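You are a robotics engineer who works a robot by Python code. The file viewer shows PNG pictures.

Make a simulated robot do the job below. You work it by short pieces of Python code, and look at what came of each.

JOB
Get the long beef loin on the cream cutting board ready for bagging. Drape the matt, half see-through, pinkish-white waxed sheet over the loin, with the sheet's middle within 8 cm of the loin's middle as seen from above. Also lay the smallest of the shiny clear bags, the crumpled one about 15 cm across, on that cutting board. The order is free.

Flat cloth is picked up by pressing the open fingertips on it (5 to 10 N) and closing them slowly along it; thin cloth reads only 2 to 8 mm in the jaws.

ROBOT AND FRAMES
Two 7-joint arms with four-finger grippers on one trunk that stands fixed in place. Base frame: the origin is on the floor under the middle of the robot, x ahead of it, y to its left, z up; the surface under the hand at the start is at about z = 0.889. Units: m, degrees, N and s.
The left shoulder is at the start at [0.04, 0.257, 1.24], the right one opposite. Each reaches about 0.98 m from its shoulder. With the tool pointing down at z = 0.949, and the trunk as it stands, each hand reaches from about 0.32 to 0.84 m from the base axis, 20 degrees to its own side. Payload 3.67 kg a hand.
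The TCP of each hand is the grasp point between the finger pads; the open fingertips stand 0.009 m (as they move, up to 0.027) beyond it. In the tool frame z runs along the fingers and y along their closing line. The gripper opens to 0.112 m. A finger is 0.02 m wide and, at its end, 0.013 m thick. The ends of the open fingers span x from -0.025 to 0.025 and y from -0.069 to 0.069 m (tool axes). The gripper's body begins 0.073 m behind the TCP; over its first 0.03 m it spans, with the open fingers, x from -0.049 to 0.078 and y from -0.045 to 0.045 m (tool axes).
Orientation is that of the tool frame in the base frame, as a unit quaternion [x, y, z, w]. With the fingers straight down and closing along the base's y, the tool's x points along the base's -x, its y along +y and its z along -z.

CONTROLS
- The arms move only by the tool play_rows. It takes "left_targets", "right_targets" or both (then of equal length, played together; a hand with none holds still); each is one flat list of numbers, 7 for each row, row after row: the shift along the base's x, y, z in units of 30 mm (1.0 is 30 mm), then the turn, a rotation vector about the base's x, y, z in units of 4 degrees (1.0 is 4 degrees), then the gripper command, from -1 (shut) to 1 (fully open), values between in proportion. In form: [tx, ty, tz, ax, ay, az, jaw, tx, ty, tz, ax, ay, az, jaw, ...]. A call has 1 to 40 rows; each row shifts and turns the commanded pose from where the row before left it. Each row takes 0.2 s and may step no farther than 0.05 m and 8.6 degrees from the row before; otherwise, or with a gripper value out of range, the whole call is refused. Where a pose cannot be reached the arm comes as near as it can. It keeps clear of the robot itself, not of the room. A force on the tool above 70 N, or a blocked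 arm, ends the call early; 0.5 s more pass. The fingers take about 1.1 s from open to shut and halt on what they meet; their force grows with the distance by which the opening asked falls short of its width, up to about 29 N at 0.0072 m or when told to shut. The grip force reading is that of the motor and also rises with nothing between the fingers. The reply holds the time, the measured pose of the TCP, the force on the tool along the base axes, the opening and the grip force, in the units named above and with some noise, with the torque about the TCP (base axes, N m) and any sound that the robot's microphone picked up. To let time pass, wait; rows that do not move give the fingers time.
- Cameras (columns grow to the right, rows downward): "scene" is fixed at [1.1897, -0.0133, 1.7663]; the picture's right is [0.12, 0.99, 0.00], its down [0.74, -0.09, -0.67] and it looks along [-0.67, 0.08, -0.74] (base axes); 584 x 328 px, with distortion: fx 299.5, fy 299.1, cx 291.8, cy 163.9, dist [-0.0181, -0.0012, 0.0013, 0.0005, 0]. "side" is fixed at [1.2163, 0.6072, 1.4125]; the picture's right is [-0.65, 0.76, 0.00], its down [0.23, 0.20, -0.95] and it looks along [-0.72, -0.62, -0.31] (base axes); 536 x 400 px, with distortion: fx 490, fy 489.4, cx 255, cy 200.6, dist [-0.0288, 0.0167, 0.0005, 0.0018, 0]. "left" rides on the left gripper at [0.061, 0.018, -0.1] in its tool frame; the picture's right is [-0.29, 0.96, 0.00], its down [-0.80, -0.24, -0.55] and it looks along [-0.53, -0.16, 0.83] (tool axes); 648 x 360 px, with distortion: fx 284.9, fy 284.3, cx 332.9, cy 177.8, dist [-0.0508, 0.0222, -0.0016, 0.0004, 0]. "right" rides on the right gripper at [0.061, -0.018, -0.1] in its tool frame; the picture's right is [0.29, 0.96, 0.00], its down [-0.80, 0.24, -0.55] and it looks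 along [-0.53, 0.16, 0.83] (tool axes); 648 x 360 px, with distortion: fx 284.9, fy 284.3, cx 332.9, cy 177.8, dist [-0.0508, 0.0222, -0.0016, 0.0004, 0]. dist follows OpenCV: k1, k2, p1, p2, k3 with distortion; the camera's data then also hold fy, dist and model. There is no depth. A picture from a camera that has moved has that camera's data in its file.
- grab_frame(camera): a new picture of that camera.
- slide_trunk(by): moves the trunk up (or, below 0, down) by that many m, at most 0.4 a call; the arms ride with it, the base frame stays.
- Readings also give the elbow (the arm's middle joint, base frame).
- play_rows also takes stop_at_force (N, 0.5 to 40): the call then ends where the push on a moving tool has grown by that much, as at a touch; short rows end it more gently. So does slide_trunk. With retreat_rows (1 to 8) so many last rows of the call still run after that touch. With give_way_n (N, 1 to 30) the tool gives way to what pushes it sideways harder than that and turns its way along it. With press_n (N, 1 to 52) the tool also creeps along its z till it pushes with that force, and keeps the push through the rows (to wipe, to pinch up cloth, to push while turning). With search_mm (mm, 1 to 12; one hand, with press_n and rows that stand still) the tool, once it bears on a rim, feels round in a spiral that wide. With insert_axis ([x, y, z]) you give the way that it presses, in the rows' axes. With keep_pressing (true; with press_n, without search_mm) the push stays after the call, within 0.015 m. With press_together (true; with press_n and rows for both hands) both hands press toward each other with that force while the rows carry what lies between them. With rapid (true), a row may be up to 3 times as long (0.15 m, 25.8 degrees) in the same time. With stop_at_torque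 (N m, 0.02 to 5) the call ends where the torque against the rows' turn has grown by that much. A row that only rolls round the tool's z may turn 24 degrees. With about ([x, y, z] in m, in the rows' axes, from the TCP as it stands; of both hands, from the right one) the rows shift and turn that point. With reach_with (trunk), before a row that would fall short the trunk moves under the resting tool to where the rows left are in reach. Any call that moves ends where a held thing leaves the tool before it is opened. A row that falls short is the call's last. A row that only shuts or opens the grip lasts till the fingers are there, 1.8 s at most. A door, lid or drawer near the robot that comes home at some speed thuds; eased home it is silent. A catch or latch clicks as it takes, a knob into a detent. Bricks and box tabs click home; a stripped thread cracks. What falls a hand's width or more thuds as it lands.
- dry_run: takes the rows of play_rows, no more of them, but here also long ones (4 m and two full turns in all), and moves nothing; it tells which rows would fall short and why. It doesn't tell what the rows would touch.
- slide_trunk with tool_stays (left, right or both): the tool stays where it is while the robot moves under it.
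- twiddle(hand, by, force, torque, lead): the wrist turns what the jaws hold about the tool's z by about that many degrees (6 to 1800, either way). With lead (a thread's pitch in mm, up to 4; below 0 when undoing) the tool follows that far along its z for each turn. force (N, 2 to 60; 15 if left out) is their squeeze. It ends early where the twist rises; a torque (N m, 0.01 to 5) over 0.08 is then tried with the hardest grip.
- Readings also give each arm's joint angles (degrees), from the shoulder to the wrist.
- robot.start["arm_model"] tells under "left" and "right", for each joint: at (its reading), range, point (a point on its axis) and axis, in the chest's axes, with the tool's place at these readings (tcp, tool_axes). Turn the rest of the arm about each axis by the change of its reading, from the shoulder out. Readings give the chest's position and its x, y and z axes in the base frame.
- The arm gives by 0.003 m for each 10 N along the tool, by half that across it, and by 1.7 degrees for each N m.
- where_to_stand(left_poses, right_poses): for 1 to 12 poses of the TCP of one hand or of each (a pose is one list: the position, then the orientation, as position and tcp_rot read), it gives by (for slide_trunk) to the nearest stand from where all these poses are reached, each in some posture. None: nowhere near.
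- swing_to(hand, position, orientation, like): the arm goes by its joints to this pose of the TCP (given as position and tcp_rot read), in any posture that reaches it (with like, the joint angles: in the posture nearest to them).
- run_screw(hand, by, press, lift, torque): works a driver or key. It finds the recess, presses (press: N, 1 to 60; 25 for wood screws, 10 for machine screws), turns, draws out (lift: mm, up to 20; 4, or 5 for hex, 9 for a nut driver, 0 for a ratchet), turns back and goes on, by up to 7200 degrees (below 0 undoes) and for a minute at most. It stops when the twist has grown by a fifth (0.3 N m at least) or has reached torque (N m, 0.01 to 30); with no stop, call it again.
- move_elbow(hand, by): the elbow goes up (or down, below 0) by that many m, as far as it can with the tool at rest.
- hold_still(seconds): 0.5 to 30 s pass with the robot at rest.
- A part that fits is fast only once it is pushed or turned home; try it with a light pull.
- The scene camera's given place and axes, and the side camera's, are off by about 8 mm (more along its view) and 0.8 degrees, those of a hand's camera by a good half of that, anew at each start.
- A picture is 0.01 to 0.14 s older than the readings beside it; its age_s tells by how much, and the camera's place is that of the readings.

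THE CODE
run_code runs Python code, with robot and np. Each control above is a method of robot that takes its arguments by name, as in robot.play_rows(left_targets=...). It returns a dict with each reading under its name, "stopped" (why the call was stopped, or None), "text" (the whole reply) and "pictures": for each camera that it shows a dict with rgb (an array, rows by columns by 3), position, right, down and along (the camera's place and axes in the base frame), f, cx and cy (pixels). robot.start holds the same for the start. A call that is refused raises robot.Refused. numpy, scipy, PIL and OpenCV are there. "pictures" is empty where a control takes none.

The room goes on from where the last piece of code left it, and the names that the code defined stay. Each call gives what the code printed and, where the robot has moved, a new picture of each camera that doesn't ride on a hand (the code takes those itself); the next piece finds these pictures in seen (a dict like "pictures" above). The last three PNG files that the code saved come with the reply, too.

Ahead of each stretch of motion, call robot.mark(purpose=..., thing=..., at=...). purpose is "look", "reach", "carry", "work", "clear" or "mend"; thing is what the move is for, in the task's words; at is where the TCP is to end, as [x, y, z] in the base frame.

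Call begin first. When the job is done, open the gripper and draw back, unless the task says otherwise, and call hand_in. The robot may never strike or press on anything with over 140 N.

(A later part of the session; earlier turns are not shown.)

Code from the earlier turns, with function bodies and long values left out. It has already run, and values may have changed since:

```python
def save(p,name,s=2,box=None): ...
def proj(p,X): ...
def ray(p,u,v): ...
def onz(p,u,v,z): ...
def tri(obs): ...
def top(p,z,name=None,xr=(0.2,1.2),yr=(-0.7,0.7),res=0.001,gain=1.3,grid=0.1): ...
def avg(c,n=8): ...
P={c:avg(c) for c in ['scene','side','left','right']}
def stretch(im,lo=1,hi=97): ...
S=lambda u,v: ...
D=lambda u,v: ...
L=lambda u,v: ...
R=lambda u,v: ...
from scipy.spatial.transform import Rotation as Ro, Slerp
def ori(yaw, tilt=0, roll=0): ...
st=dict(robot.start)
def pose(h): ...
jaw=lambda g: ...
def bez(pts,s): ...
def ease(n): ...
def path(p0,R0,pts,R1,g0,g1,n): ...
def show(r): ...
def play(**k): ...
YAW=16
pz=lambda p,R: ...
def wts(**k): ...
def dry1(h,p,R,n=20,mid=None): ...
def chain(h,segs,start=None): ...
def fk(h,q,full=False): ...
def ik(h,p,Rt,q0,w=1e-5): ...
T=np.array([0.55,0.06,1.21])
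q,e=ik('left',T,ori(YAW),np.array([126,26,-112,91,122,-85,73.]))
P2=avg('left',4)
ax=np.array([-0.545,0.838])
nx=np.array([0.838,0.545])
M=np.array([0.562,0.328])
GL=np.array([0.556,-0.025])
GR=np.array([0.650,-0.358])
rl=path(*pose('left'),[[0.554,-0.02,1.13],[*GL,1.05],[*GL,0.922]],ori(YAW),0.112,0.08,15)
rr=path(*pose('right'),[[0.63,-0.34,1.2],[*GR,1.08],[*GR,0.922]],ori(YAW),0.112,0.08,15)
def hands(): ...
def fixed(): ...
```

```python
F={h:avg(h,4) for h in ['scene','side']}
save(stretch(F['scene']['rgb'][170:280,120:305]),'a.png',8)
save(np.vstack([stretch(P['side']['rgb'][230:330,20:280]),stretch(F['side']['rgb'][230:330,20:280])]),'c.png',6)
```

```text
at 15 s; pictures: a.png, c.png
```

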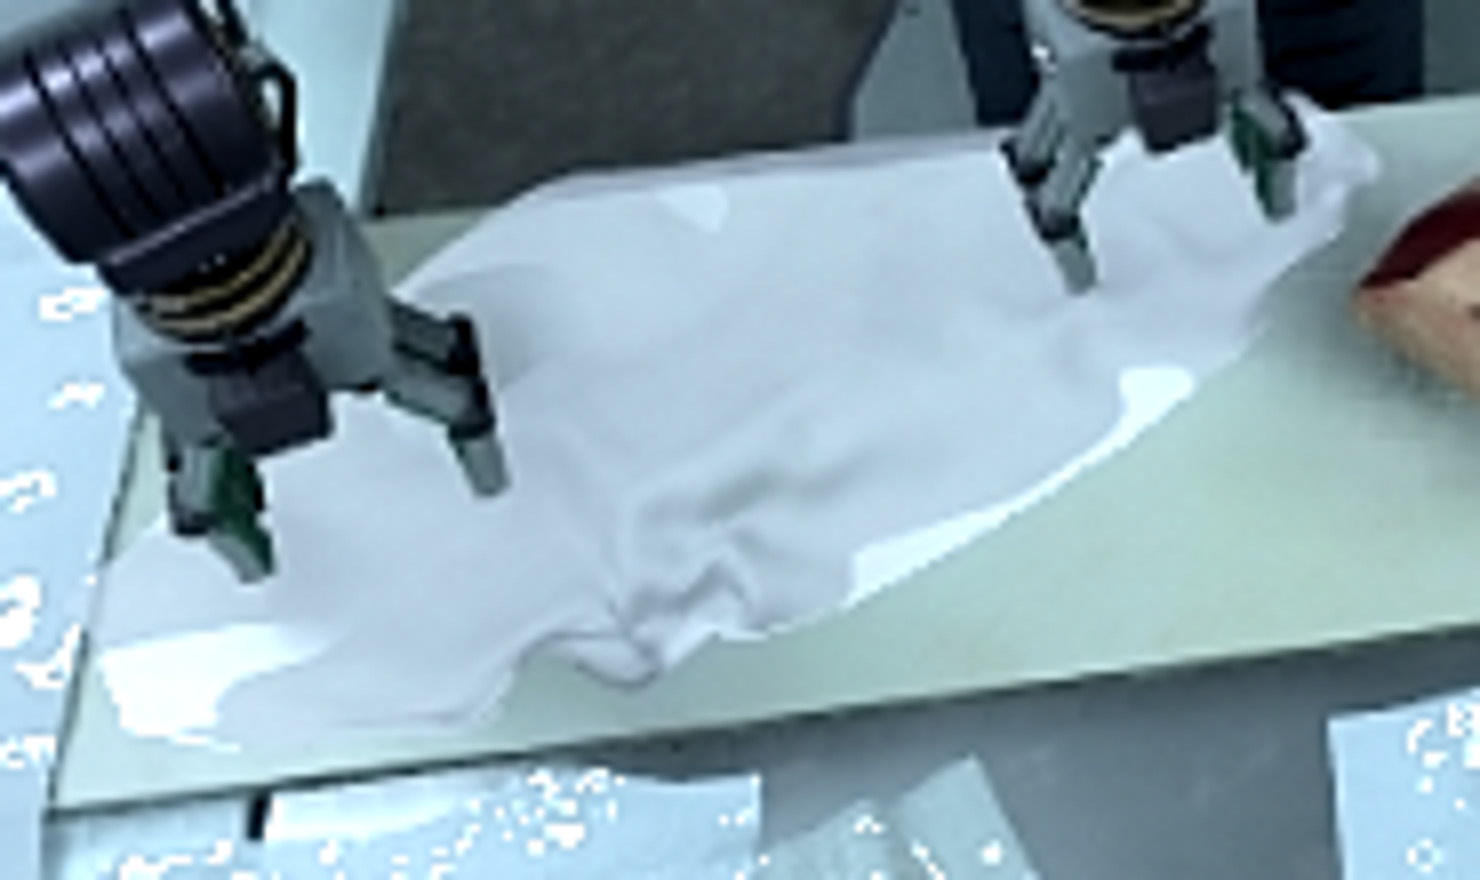

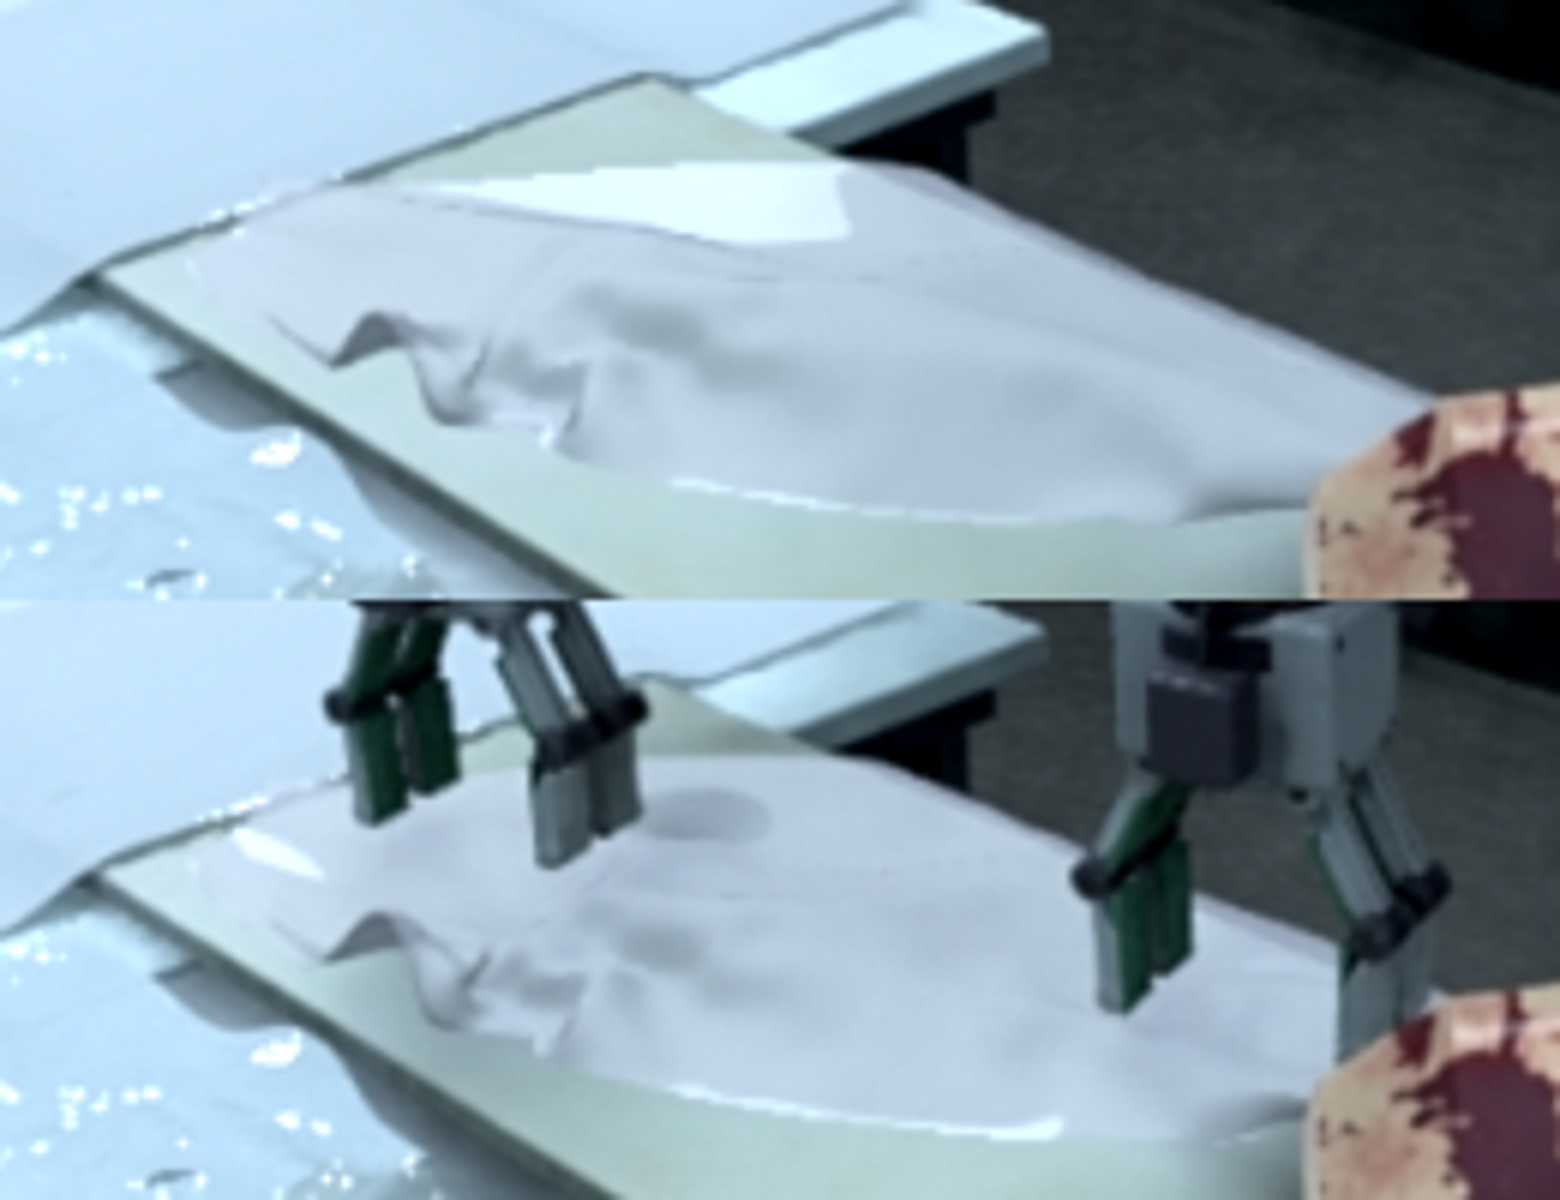

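```python
robot.mark(purpose='reach',thing='waxed sheet',at=[float(GR[0]),float(GR[1]),0.91])
rows=[0,0,0,0,0,0,jaw(0.08)]*5
try:
    r=play(left_targets=rows,right_targets=rows,press_n=7)
except robot.Refused as e: print('refused',e)
```

```text
t: 16.6
left_position: [0.5566, -0.025, 0.913]
left_tcp_rot: [-0.14, 0.99, 0.001, 0.001]
left_ft_force: [0.7, -0.1, 6.5]
left_mean force: [0.29, 0.2, 1.98]
left_torque: [0.16, 0.02, -0.02]
left_finger_gap: 0.0799
left_grasp_force: 1.5
left_joint angles: [104.2, 11.1, -121.5, 86.4, 107.1, -63.0, 83.6]
left_elbow: [0.3834, 0.2962, 1.3071]
right_position: [0.6488, -0.3557, 0.9123]
right_tcp_rot: [-0.137, 0.991, 0.001, 0.0]
right_ft_force: [-1.1, -1.1, 7.0]
right_mean force: [0.14, -0.29, 1.1]
right_torque: [-0.08, 0.03, -0.04]
right_finger_gap: 0.08
right_grasp_force: 1.8
right_joint angles: [89.5, 51.0, -103.3, 79.4, -87.9, 76.3, -167.6]
right_elbow: [0.2851, -0.5083, 1.2283]
left joints allow a turn about the tool's z of: [250.0, -100.0]
right joints allow a turn about the tool's z of: [340.0, 0.0]
trunk travel left (down, up): [-0.361, 0.153]
chest position: [0.0046, -0.001, 1.2378]
chest axes: [[1.0, 0.0, -0.0039], [0.0, 1.0, 0.0011], [0.0039, -0.0011, 1.0]]
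at 17 s; pictures: scene, side
```

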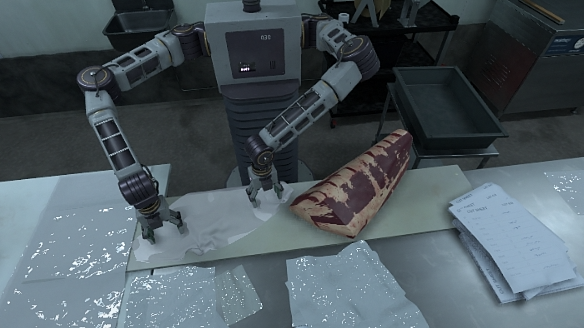

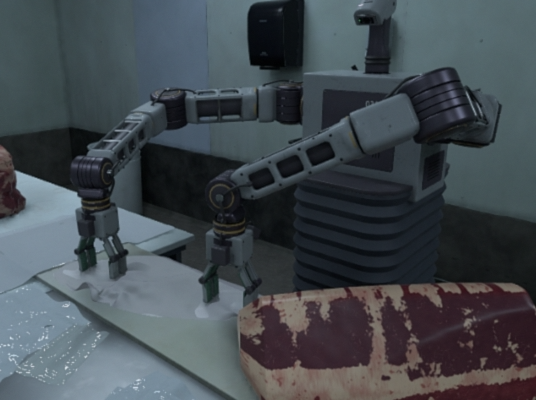

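```python
u=np.array([-np.sin(np.radians(YAW)),np.cos(np.radians(YAW)),0]);n=14;rl=[];rr=[]
for i in range(n):
    g=0.08*(1-(i+1)/n);d=u*0.036/n/0.03
    rl+=[*(-d),0,0,0,jaw(g)];rr+=[*d,0,0,0,jaw(g)]
rl+=[0,0,0,0,0,0,-1]*2;rr+=[0,0,0,0,0,0,-1]*2
r=play(left_targets=[float(x) for x in rl],right_targets=[float(x) for x in rr],press_n=7)
H=hands()
F={h:avg(h,4) for h in ['scene','side']}
save(stretch(F['scene']['rgb'][170:280,120:305]),'a.png',8)
```

```text
t: 20.9
left_position: [0.5658, -0.0602, 0.9177]
left_tcp_rot: [-0.139, 0.99, -0.001, 0.003]
left_ft_force: [0.8, 1.3, 6.5]
left_mean force: [0.28, 1.76, 7.13]
left_torque: [0.02, 0.05, -0.03]
left_finger_gap: 0.0064
left_grasp_force: 5.0
left_joint angles: [102.3, 6.4, -119.3, 80.5, 107.7, -65.1, 83.1]
left_elbow: [0.3895, 0.2684, 1.3003]
right_position: [0.639, -0.3217, 0.9171]
right_tcp_rot: [-0.138, 0.99, 0.001, 0.0]
right_ft_force: [0.1, 0.0, 7.7]
right_mean force: [0.46, -1.05, 6.74]
right_torque: [-0.02, -0.02, -0.01]
right_finger_gap: 0.0048
right_grasp_force: 29.0
right_joint angles: [89.8, 50.1, -102.8, 83.1, -88.5, 76.9, -163.0]
right_elbow: [0.2896, -0.5062, 1.2289]
left joints allow a turn about the tool's z of: [250.0, -90.0]
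right joints allow a turn about the tool's z of: [330.0, 0.0]
trunk travel left (down, up): [-0.361, 0.153]
chest position: [0.005, -0.0012, 1.2376]
chest axes: [[1.0, 0.0001, -0.0042], [-0.0001, 1.0, 0.0012], [0.0042, -0.0012, 1.0]]
at 21 s; pictures: scene, side, b.png, a.png
```

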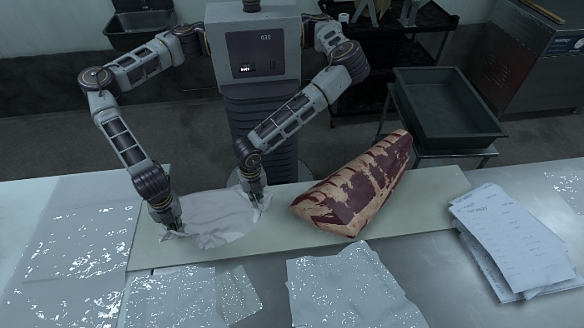

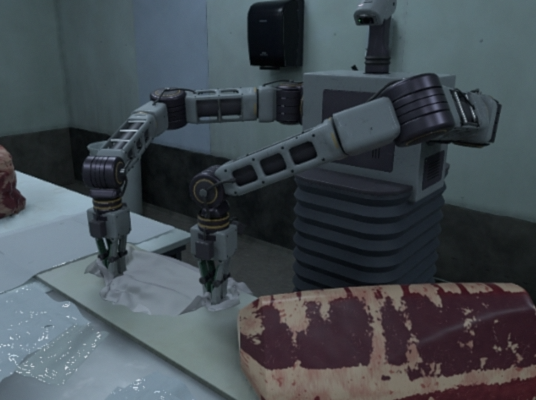

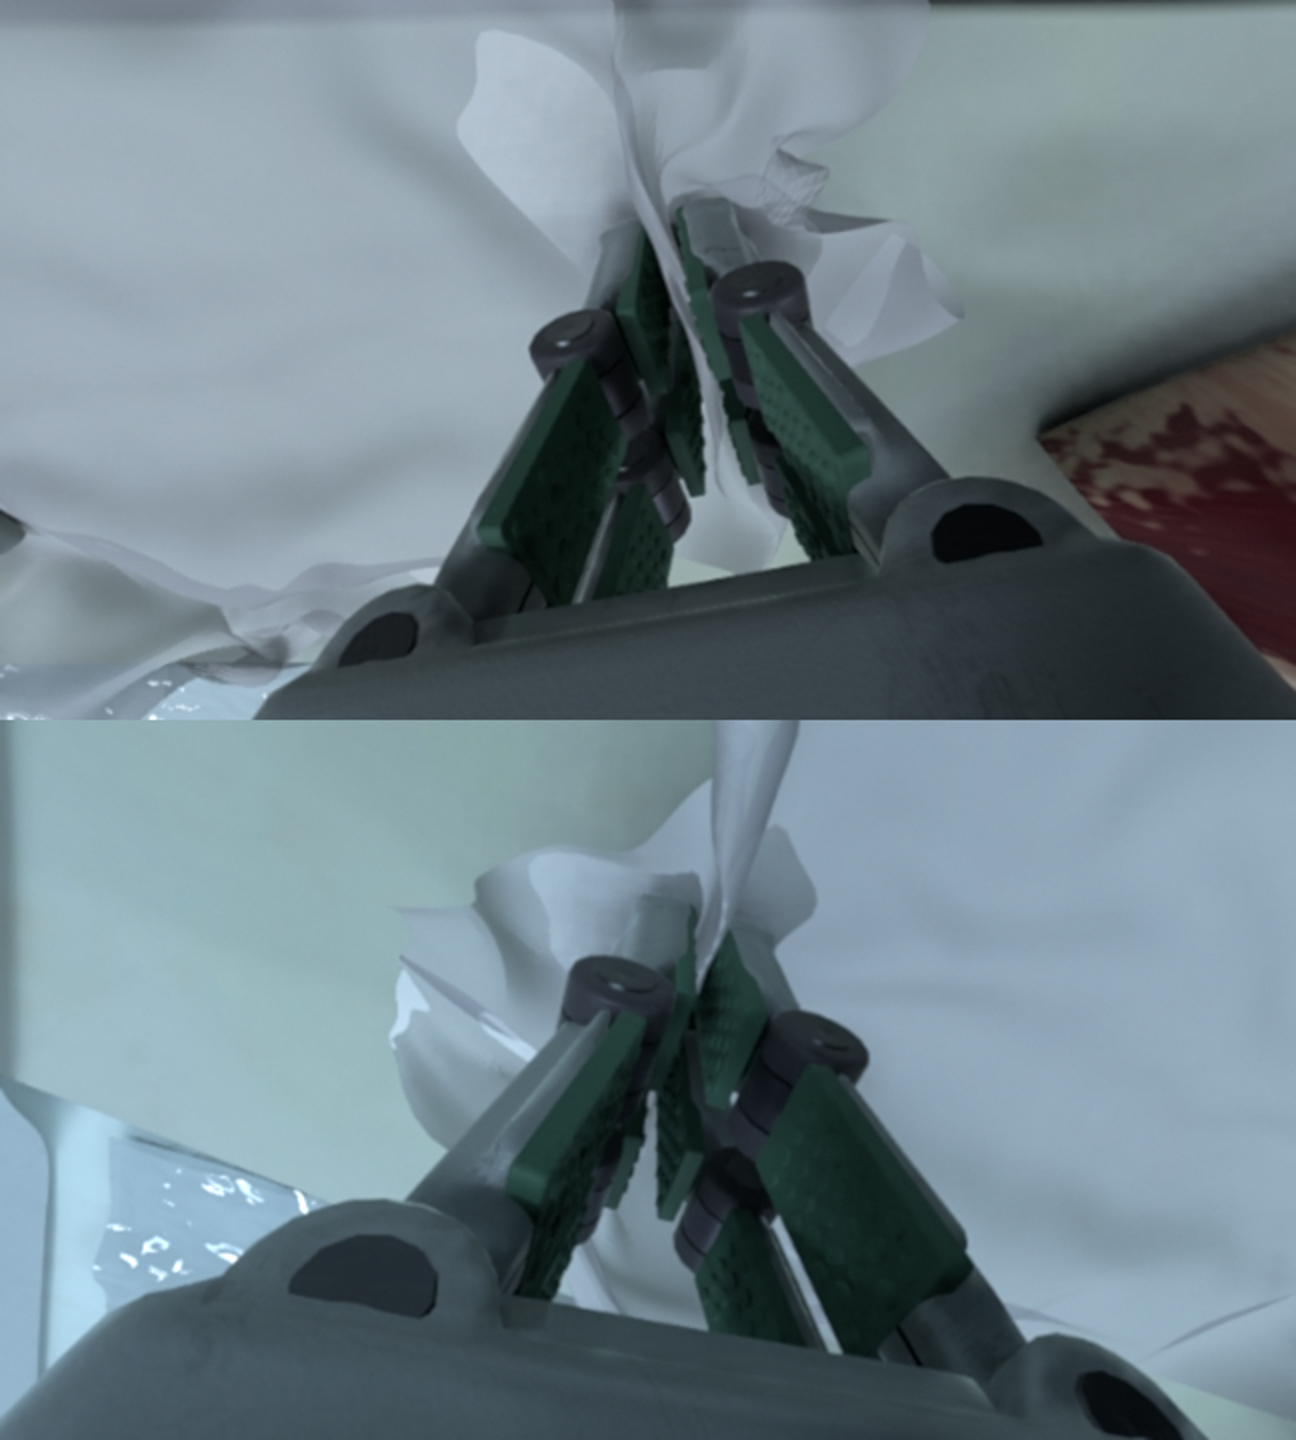

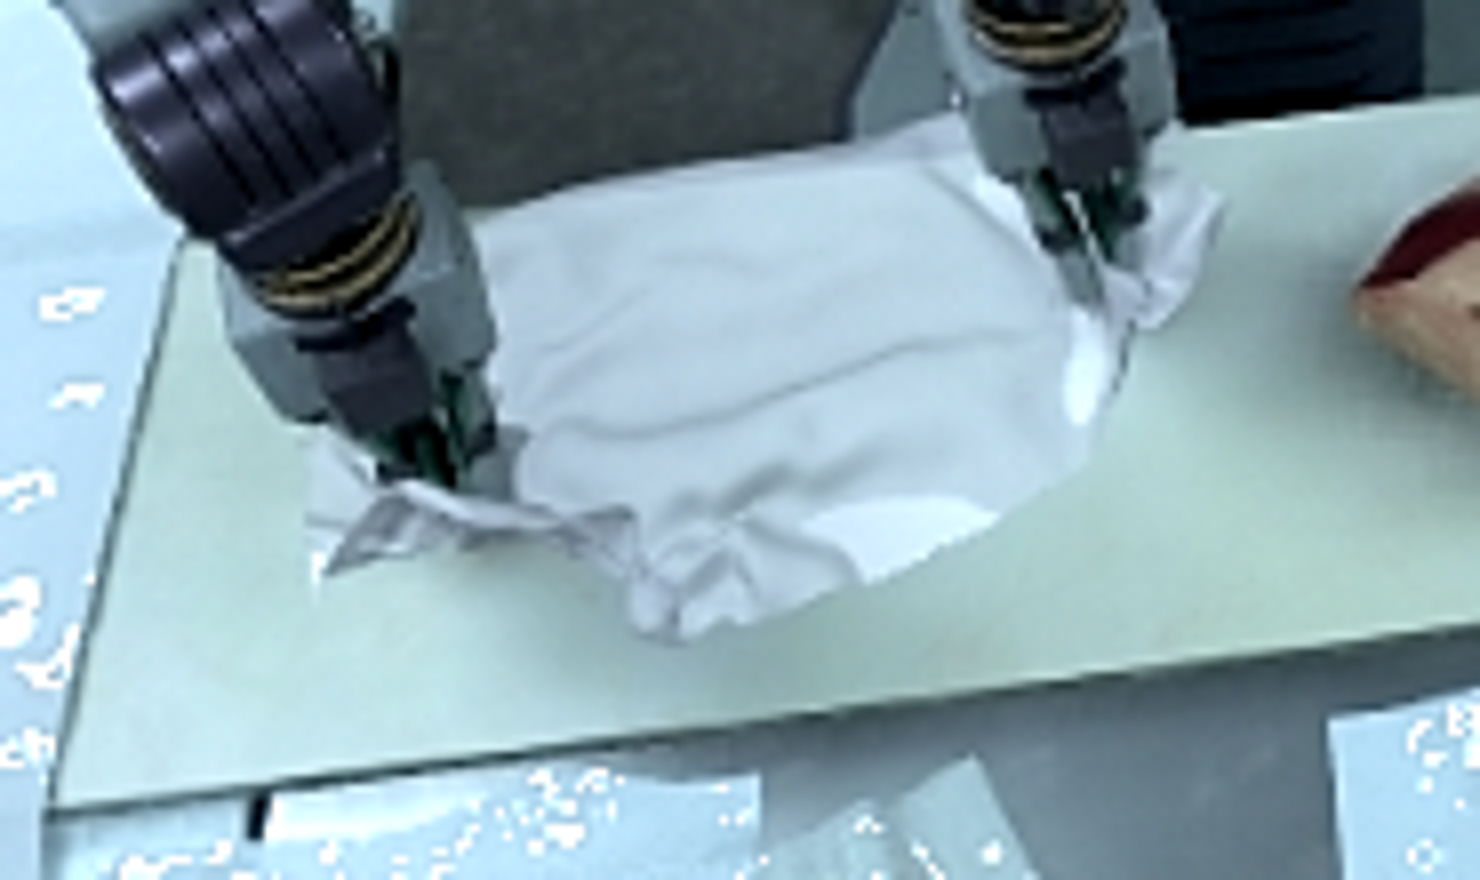

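```python
pl,Rl=pose('left');pr,Rr=pose('right')
dl=np.array([-0.01,0.04,0.27])
rl=[0,0,0,0,0,0,-1]+path(pl,Rl,[pl+[0,0,0.2],pl+dl],Rl,0,0,15)
rr=[0,0,0,0,0,0,-1]+path(pr,Rr,[pr+[0,0,0.2],pr+dl],Rr,0,0,15)
robot.mark(purpose='carry',thing='waxed sheet',at=[0.65,0.23,1.05])
r=play(left_targets=rl,right_targets=rr)
H=hands();F=fixed()
```

```text
t: 24.8
left_position: [0.5573, -0.0217, 1.1846]
left_tcp_rot: [-0.139, 0.99, -0.001, 0.003]
left_ft_force: [-0.4, 0.8, -0.7]
left_torque: [0.01, -0.02, -0.05]
left_finger_gap: 0.0064
left_grasp_force: 4.8
left_joint angles: [121.7, 15.9, -106.7, 83.8, 120.5, -86.6, 78.6]
left_elbow: [0.3382, 0.3225, 1.4112]
right_position: [0.6293, -0.2807, 1.1835]
right_tcp_rot: [-0.139, 0.99, 0.003, -0.002]
right_ft_force: [0.3, 0.0, 0.2]
right_torque: [-0.02, -0.02, 0.0]
right_finger_gap: 0.0045
right_grasp_force: 28.6
right_joint angles: [108.5, 46.4, -93.4, 82.5, -78.4, 101.5, -159.0]
right_elbow: [0.2928, -0.487, 1.3267]
left joints allow a turn about the tool's z of: [250.0, -110.0]
right joints allow a turn about the tool's z of: [330.0, -10.0]
trunk travel left (down, up): [-0.361, 0.153]
chest position: [0.0057, -0.0004, 1.2391]
chest axes: [[1.0, 0.0, -0.0051], [0.0, 1.0, 0.0011], [0.0051, -0.0011, 1.0]]
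at 25 s; pictures: scene, side, b.png, a.png, c.png
```

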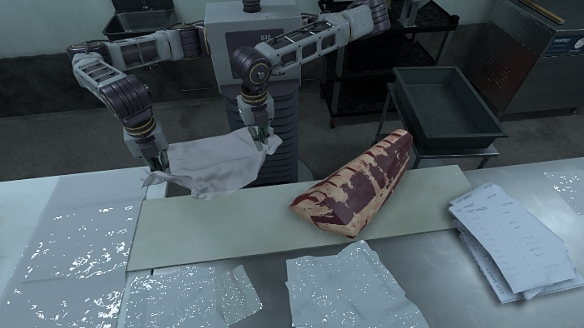

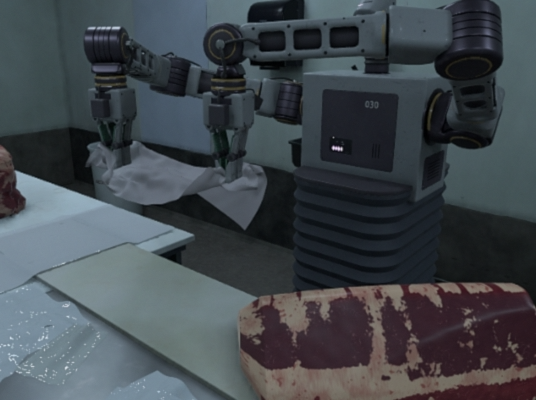

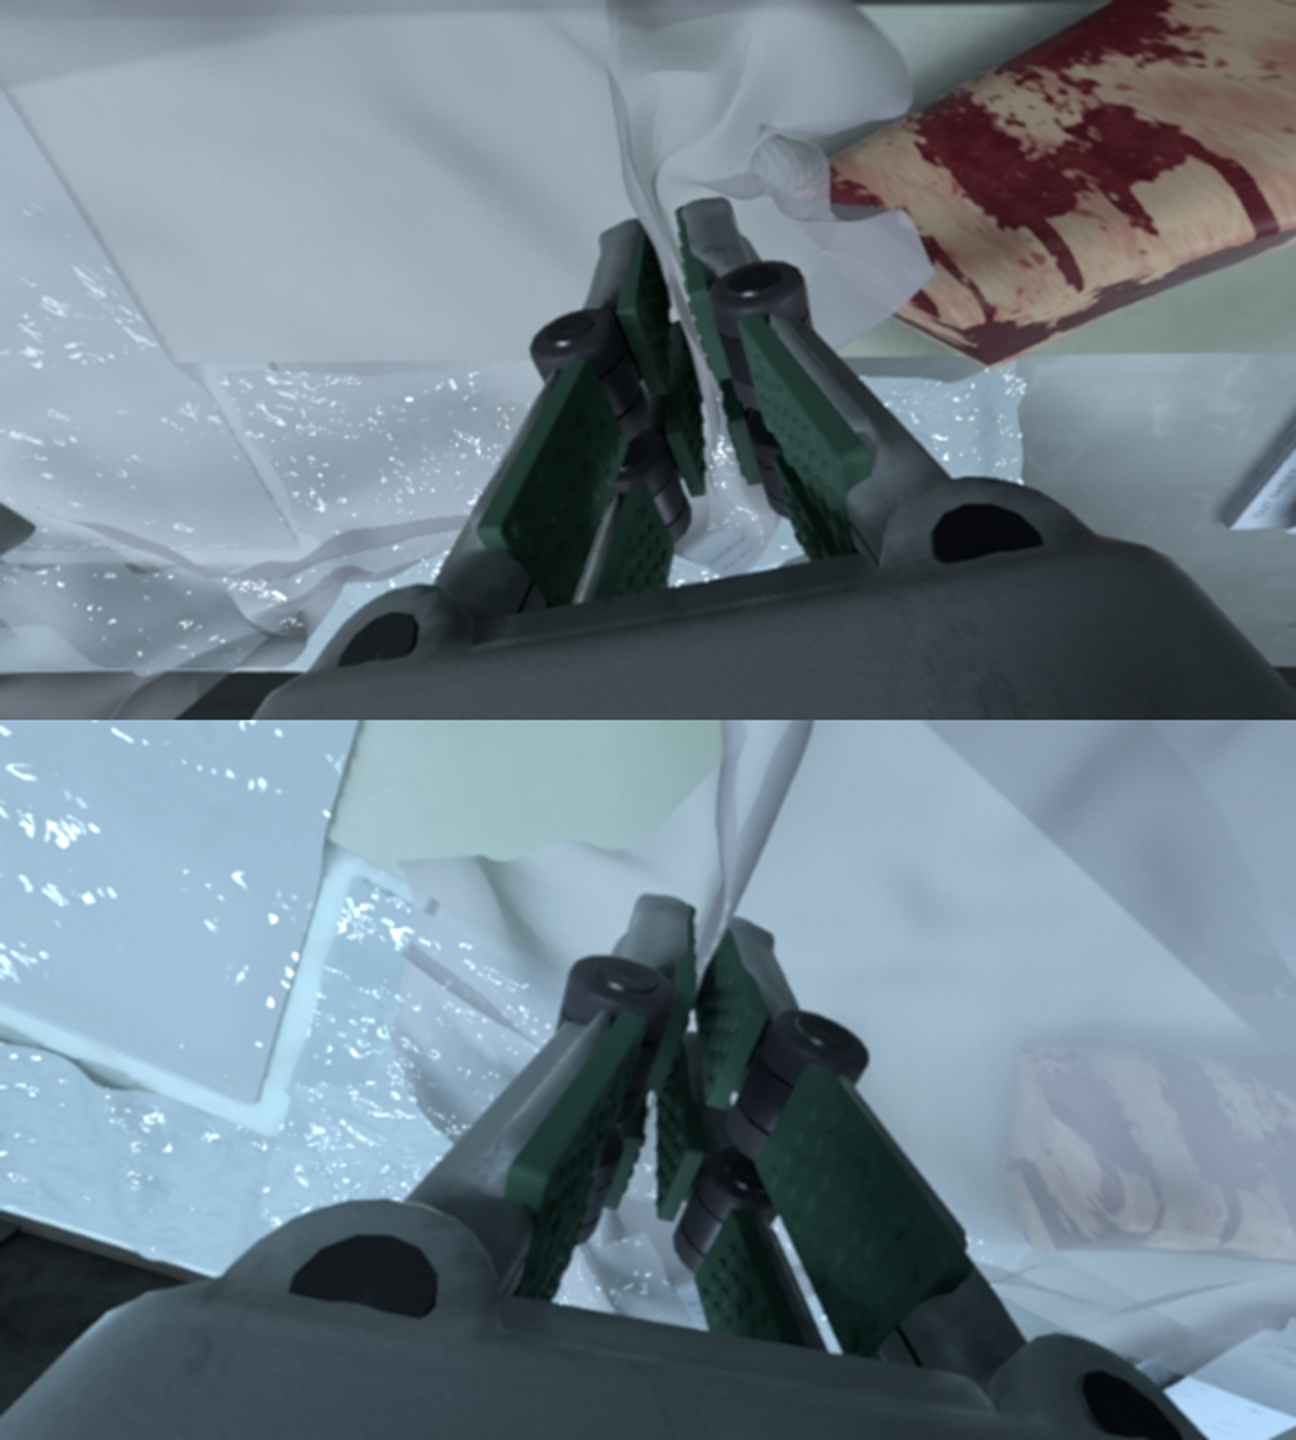

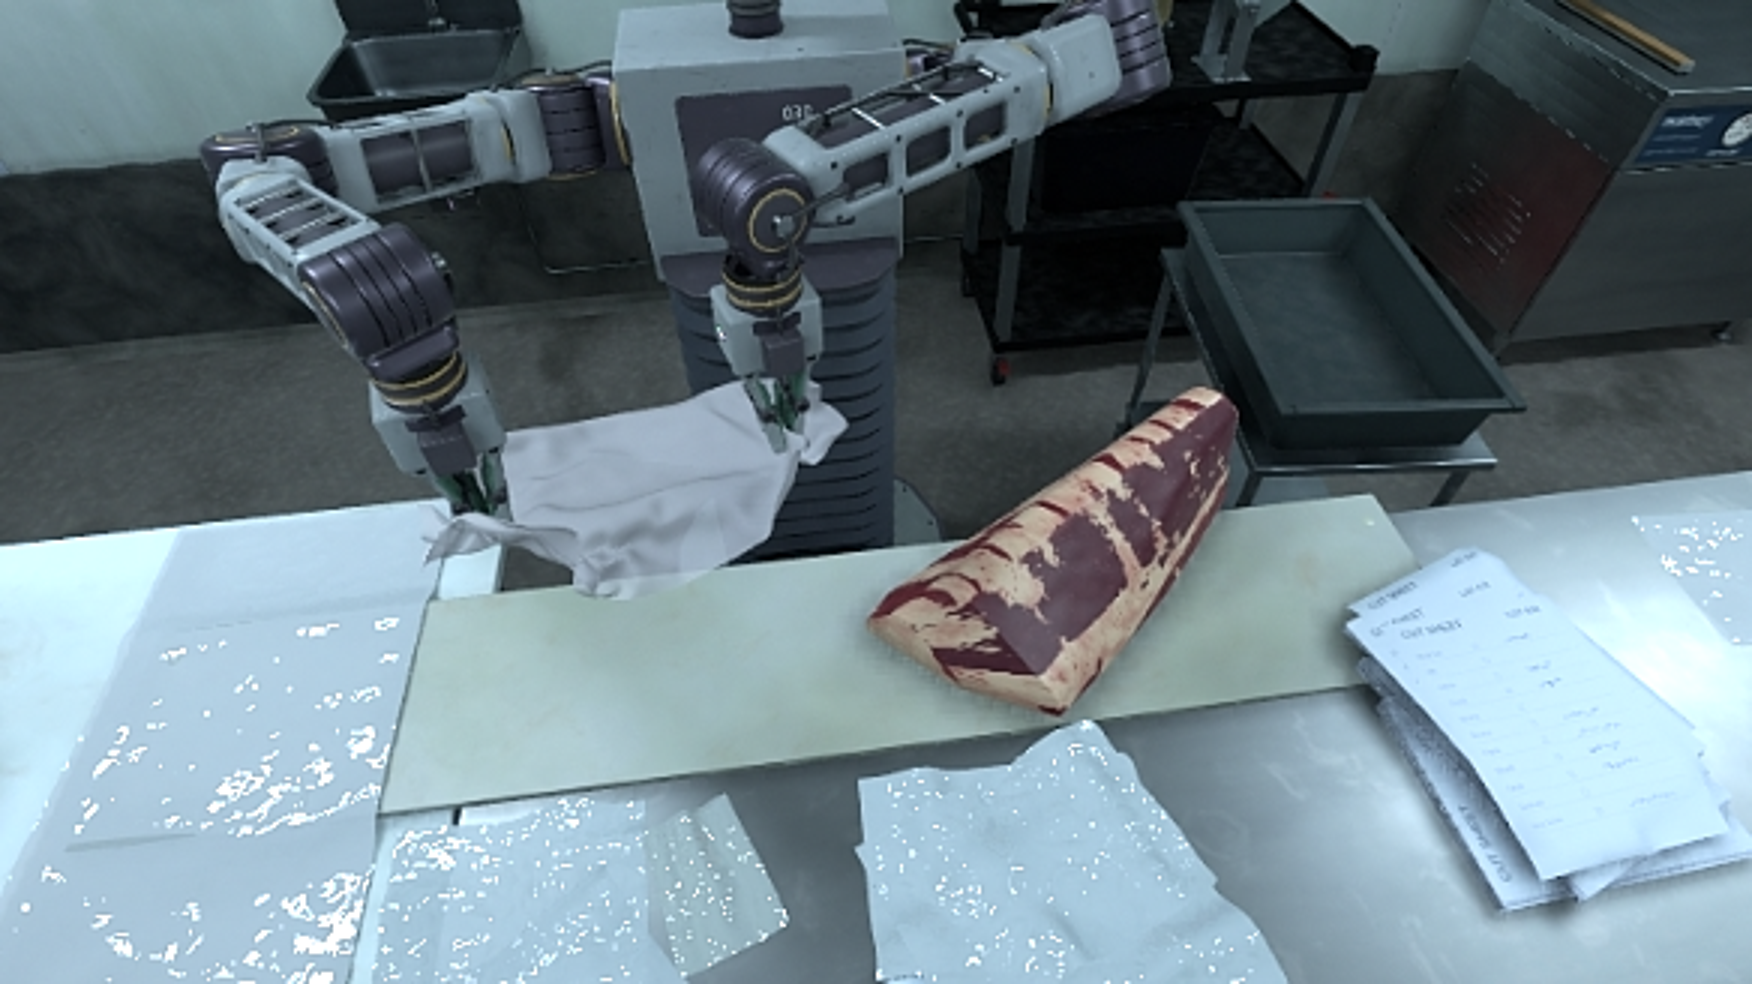

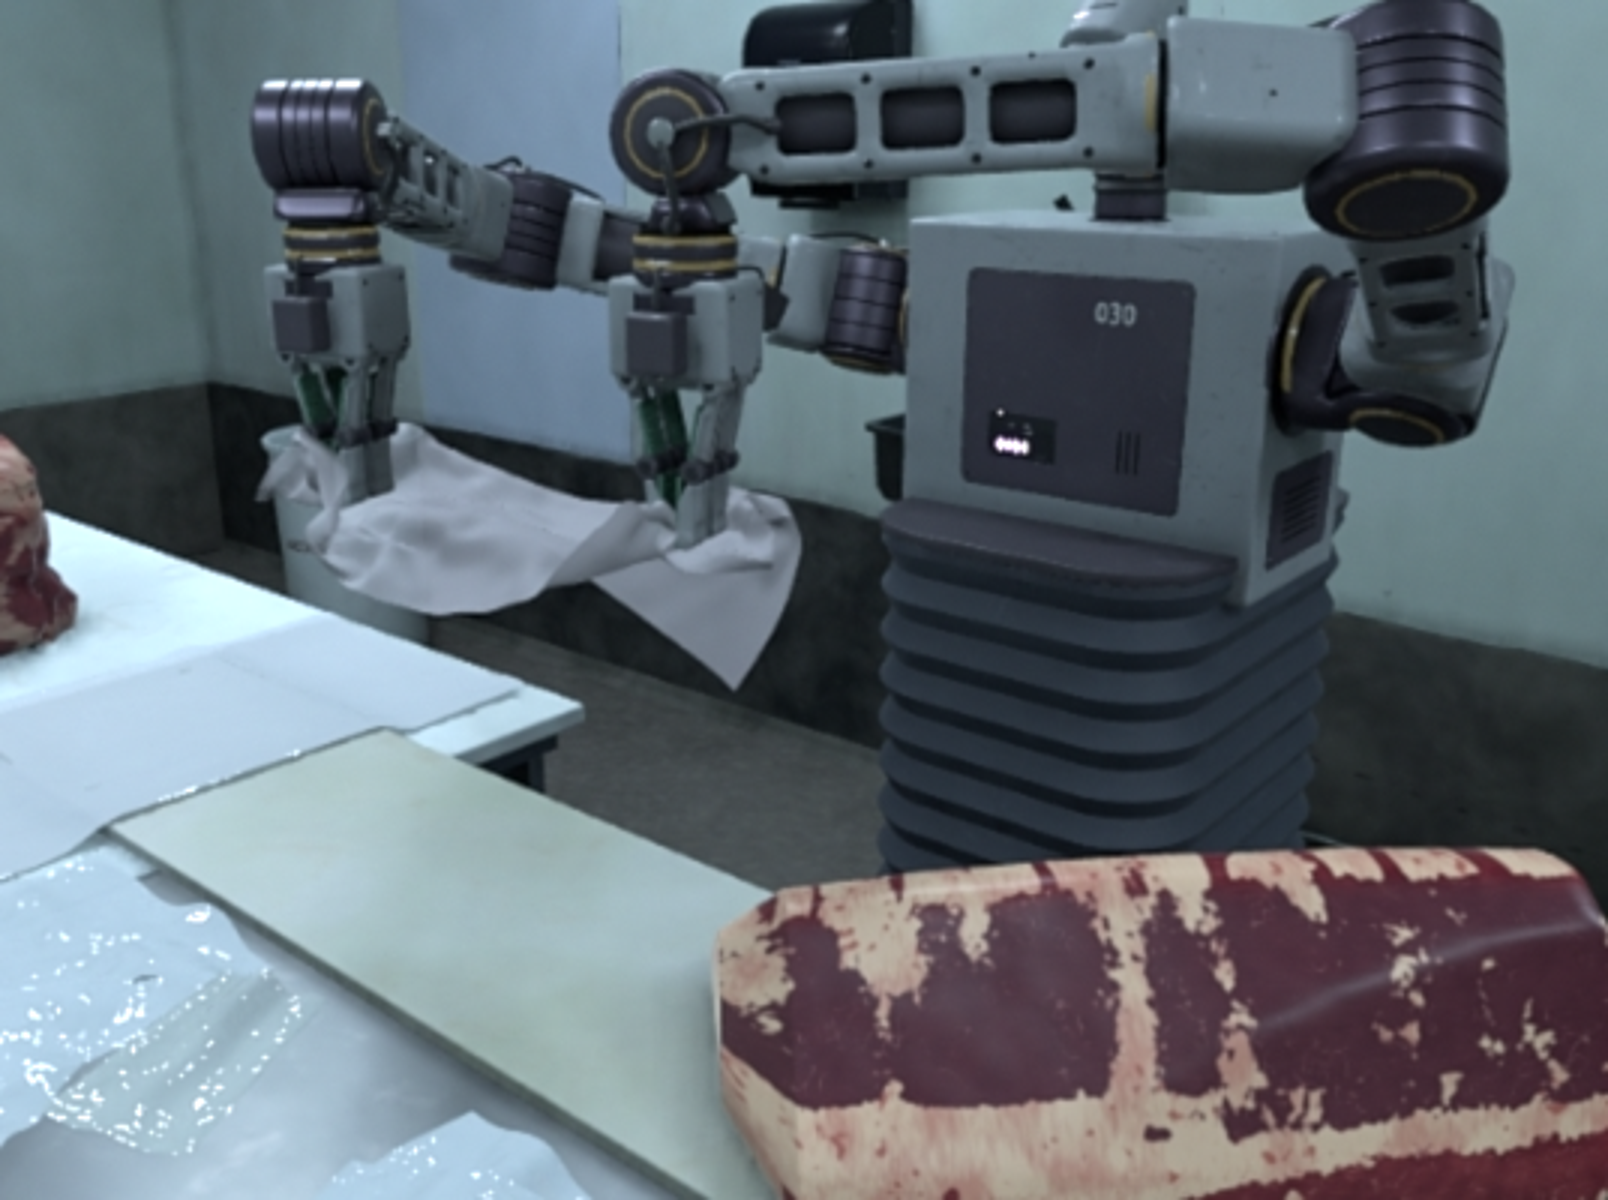

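```python
for n,o in dict(s3a=[S(590,430),L(530,490)],s25=[S(545,497),L(478,605)],s4=[S(790,288),L(825,215)],s2=[S(430,560),L(380,680)]).items():
    X,e=tri(o);print(n,X,e,'s',X[:2]@ax,'t',X[:2]@nx)
print('far edge',tri([(F['scene'],770/3,535/3),(F['side'],550/3,588/3)]))
def two(cpts,yaw1,dz1,sep1,RL1,RR1,n,g=(0,0)):
    pl,Rl=pose('left');pr,Rr=pose('right');c0=(pl+pr)/2;d=pl-pr
    yaw0=np.degrees(np.arctan2(-d[0],d[1]));sep0=np.linalg.norm(d);dz0=d[2]
    ss=ease(n);uu=np.linspace(0,1,200);C=np.array([bez([c0]+cpts,s) for s in uu]);l=np.r_[0,np.cumsum(np.linalg.norm(np.diff(C,axis=0),axis=1))];l/=l[-1]
    out=[]
    for sg,R0,R1 in [(1,Rl,RL1),(-1,Rr,RR1)]:
        ps=[]
        for s in ss:
            c=bez([c0]+cpts,np.interp(s,l,uu));y=np.radians(yaw0+(yaw1-yaw0)*s);dz=dz0+(dz1-dz0)*s;h=np.sqrt((sep0+(sep1-sep0)*s)**2-dz**2)
            ps.append(c+sg*0.5*np.array([-np.sin(y)*h,np.cos(y)*h,dz]))
        Rs=Slerp([0,1],Ro.concatenate([R0,R1]))(np.clip(ss,0,1));rows=[]
        for i in range(n): rows+=[*((ps[i+1]-ps[i])/0.03),*(np.degrees((Rs[i+1]*Rs[i].inv()).as_rotvec())/4),-1]
        out.append([float(x) for x in rows]);print(ps[-1].round(3))
    return out
cen=lambda s,t,z:[*(s*ax+t*nx),z]
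for tl in [8,12,16]:
    rl,rr=two([cen(-0.15,0.53,1.19),cen(-0.04,0.63,1.17),cen(-0.04,0.655,1.08)],33,0.04,0.27,ori(33,0),ori(33,tl),24)
    print(tl,robot.dry_run(left_targets=rl,right_targets=rr)['text'])
```

```text
s3a [0.5678 0.2461 1.0313] [0.0068, 0.0068] s -0.10321920000000002 t 0.6099409
s25 [0.5947 0.2231 1.0283] [0.0065, 0.0065] s -0.13715370000000007 t 0.6199481
s4 [0.5228 0.3296 1.0511] [0.0055, 0.0055] s -0.008721200000000075 t 0.6177384
s2 [0.6112 0.1828 1.0164] [0.0106, 0.0106] s -0.17991760000000004 t 0.6118115999999999
far edge (array([ 0.6667, -0.0431,  1.1441]), [0.0034, 0.0034])
[0.498 0.435 1.1  ]
[0.643 0.211 1.06 ]
8 every row is in reach
[0.498 0.435 1.1  ]
[0.643 0.211 1.06 ]
12 every row is in reach
[0.498 0.435 1.1  ]
[0.643 0.211 1.06 ]
16 every row is in reach
at 25 s; pictures: scene, side
```

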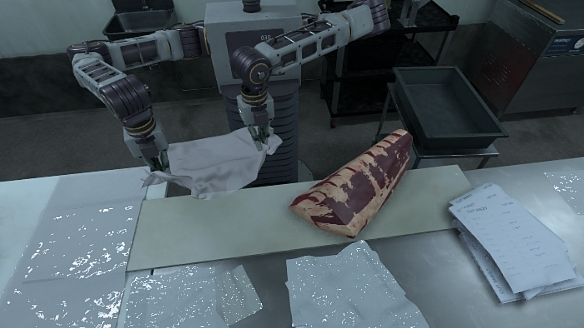

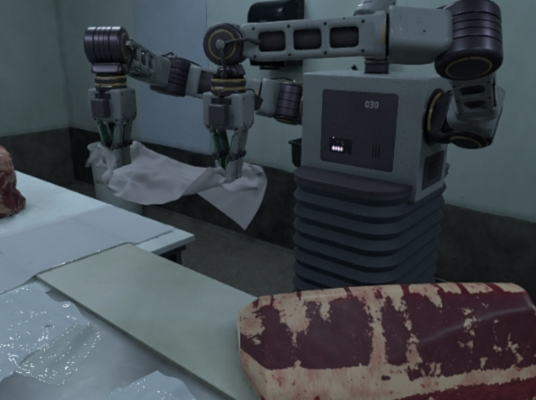

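```python
rl,rr=two([cen(-0.15,0.53,1.19),cen(-0.04,0.635,1.17),cen(-0.04,0.66,1.08)],33,0.042,0.272,ori(33,0),ori(33,10),26)
d=robot.dry_run(left_targets=rl,right_targets=rr)['text'];print(d)
if d.startswith('every'):
    robot.mark(purpose='carry',thing='waxed sheet',at=[0.647,0.213,1.06])
    r=play(left_targets=rl,right_targets=rr)
    H=hands();F=fixed()
```

```text
[0.502 0.439 1.101]
[0.648 0.213 1.059]
every row is in reach
t: 31.8
left_position: [0.503, 0.4397, 1.1014]
left_tcp_rot: [-0.283, 0.959, -0.001, -0.004]
left_ft_force: [0.0, 0.3, -0.2]
left_torque: [0.03, -0.02, -0.03]
left_finger_gap: 0.0057
left_grasp_force: 4.7
left_joint angles: [129.8, 77.5, -122.1, 107.2, 99.8, -94.2, 60.5]
left_elbow: [0.1313, 0.5932, 1.2892]
right_position: [0.6484, 0.2132, 1.0598]
right_tcp_rot: [-0.282, 0.955, 0.021, 0.087]
right_ft_force: [-0.6, 0.3, 0.4]
right_torque: [0.03, 0.01, -0.07]
right_finger_gap: 0.0045
right_grasp_force: 28.9
right_joint angles: [96.7, -15.6, -95.1, 42.5, -85.5, 80.8, -154.7]
right_elbow: [0.3673, -0.1307, 1.2763]
left joints allow a turn about the tool's z of: [230.0, -110.0]
right joints allow a turn about the tool's z of: [330.0, -10.0]
trunk travel left (down, up): [-0.361, 0.153]
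chest position: [0.0054, 0.0037, 1.2384]
chest axes: [[1.0, 0.0, -0.0048], [0.0, 1.0, -0.0027], [0.0048, 0.0027, 1.0]]
at 33 s; pictures: scene, side, b.png, a.png, c.png
```

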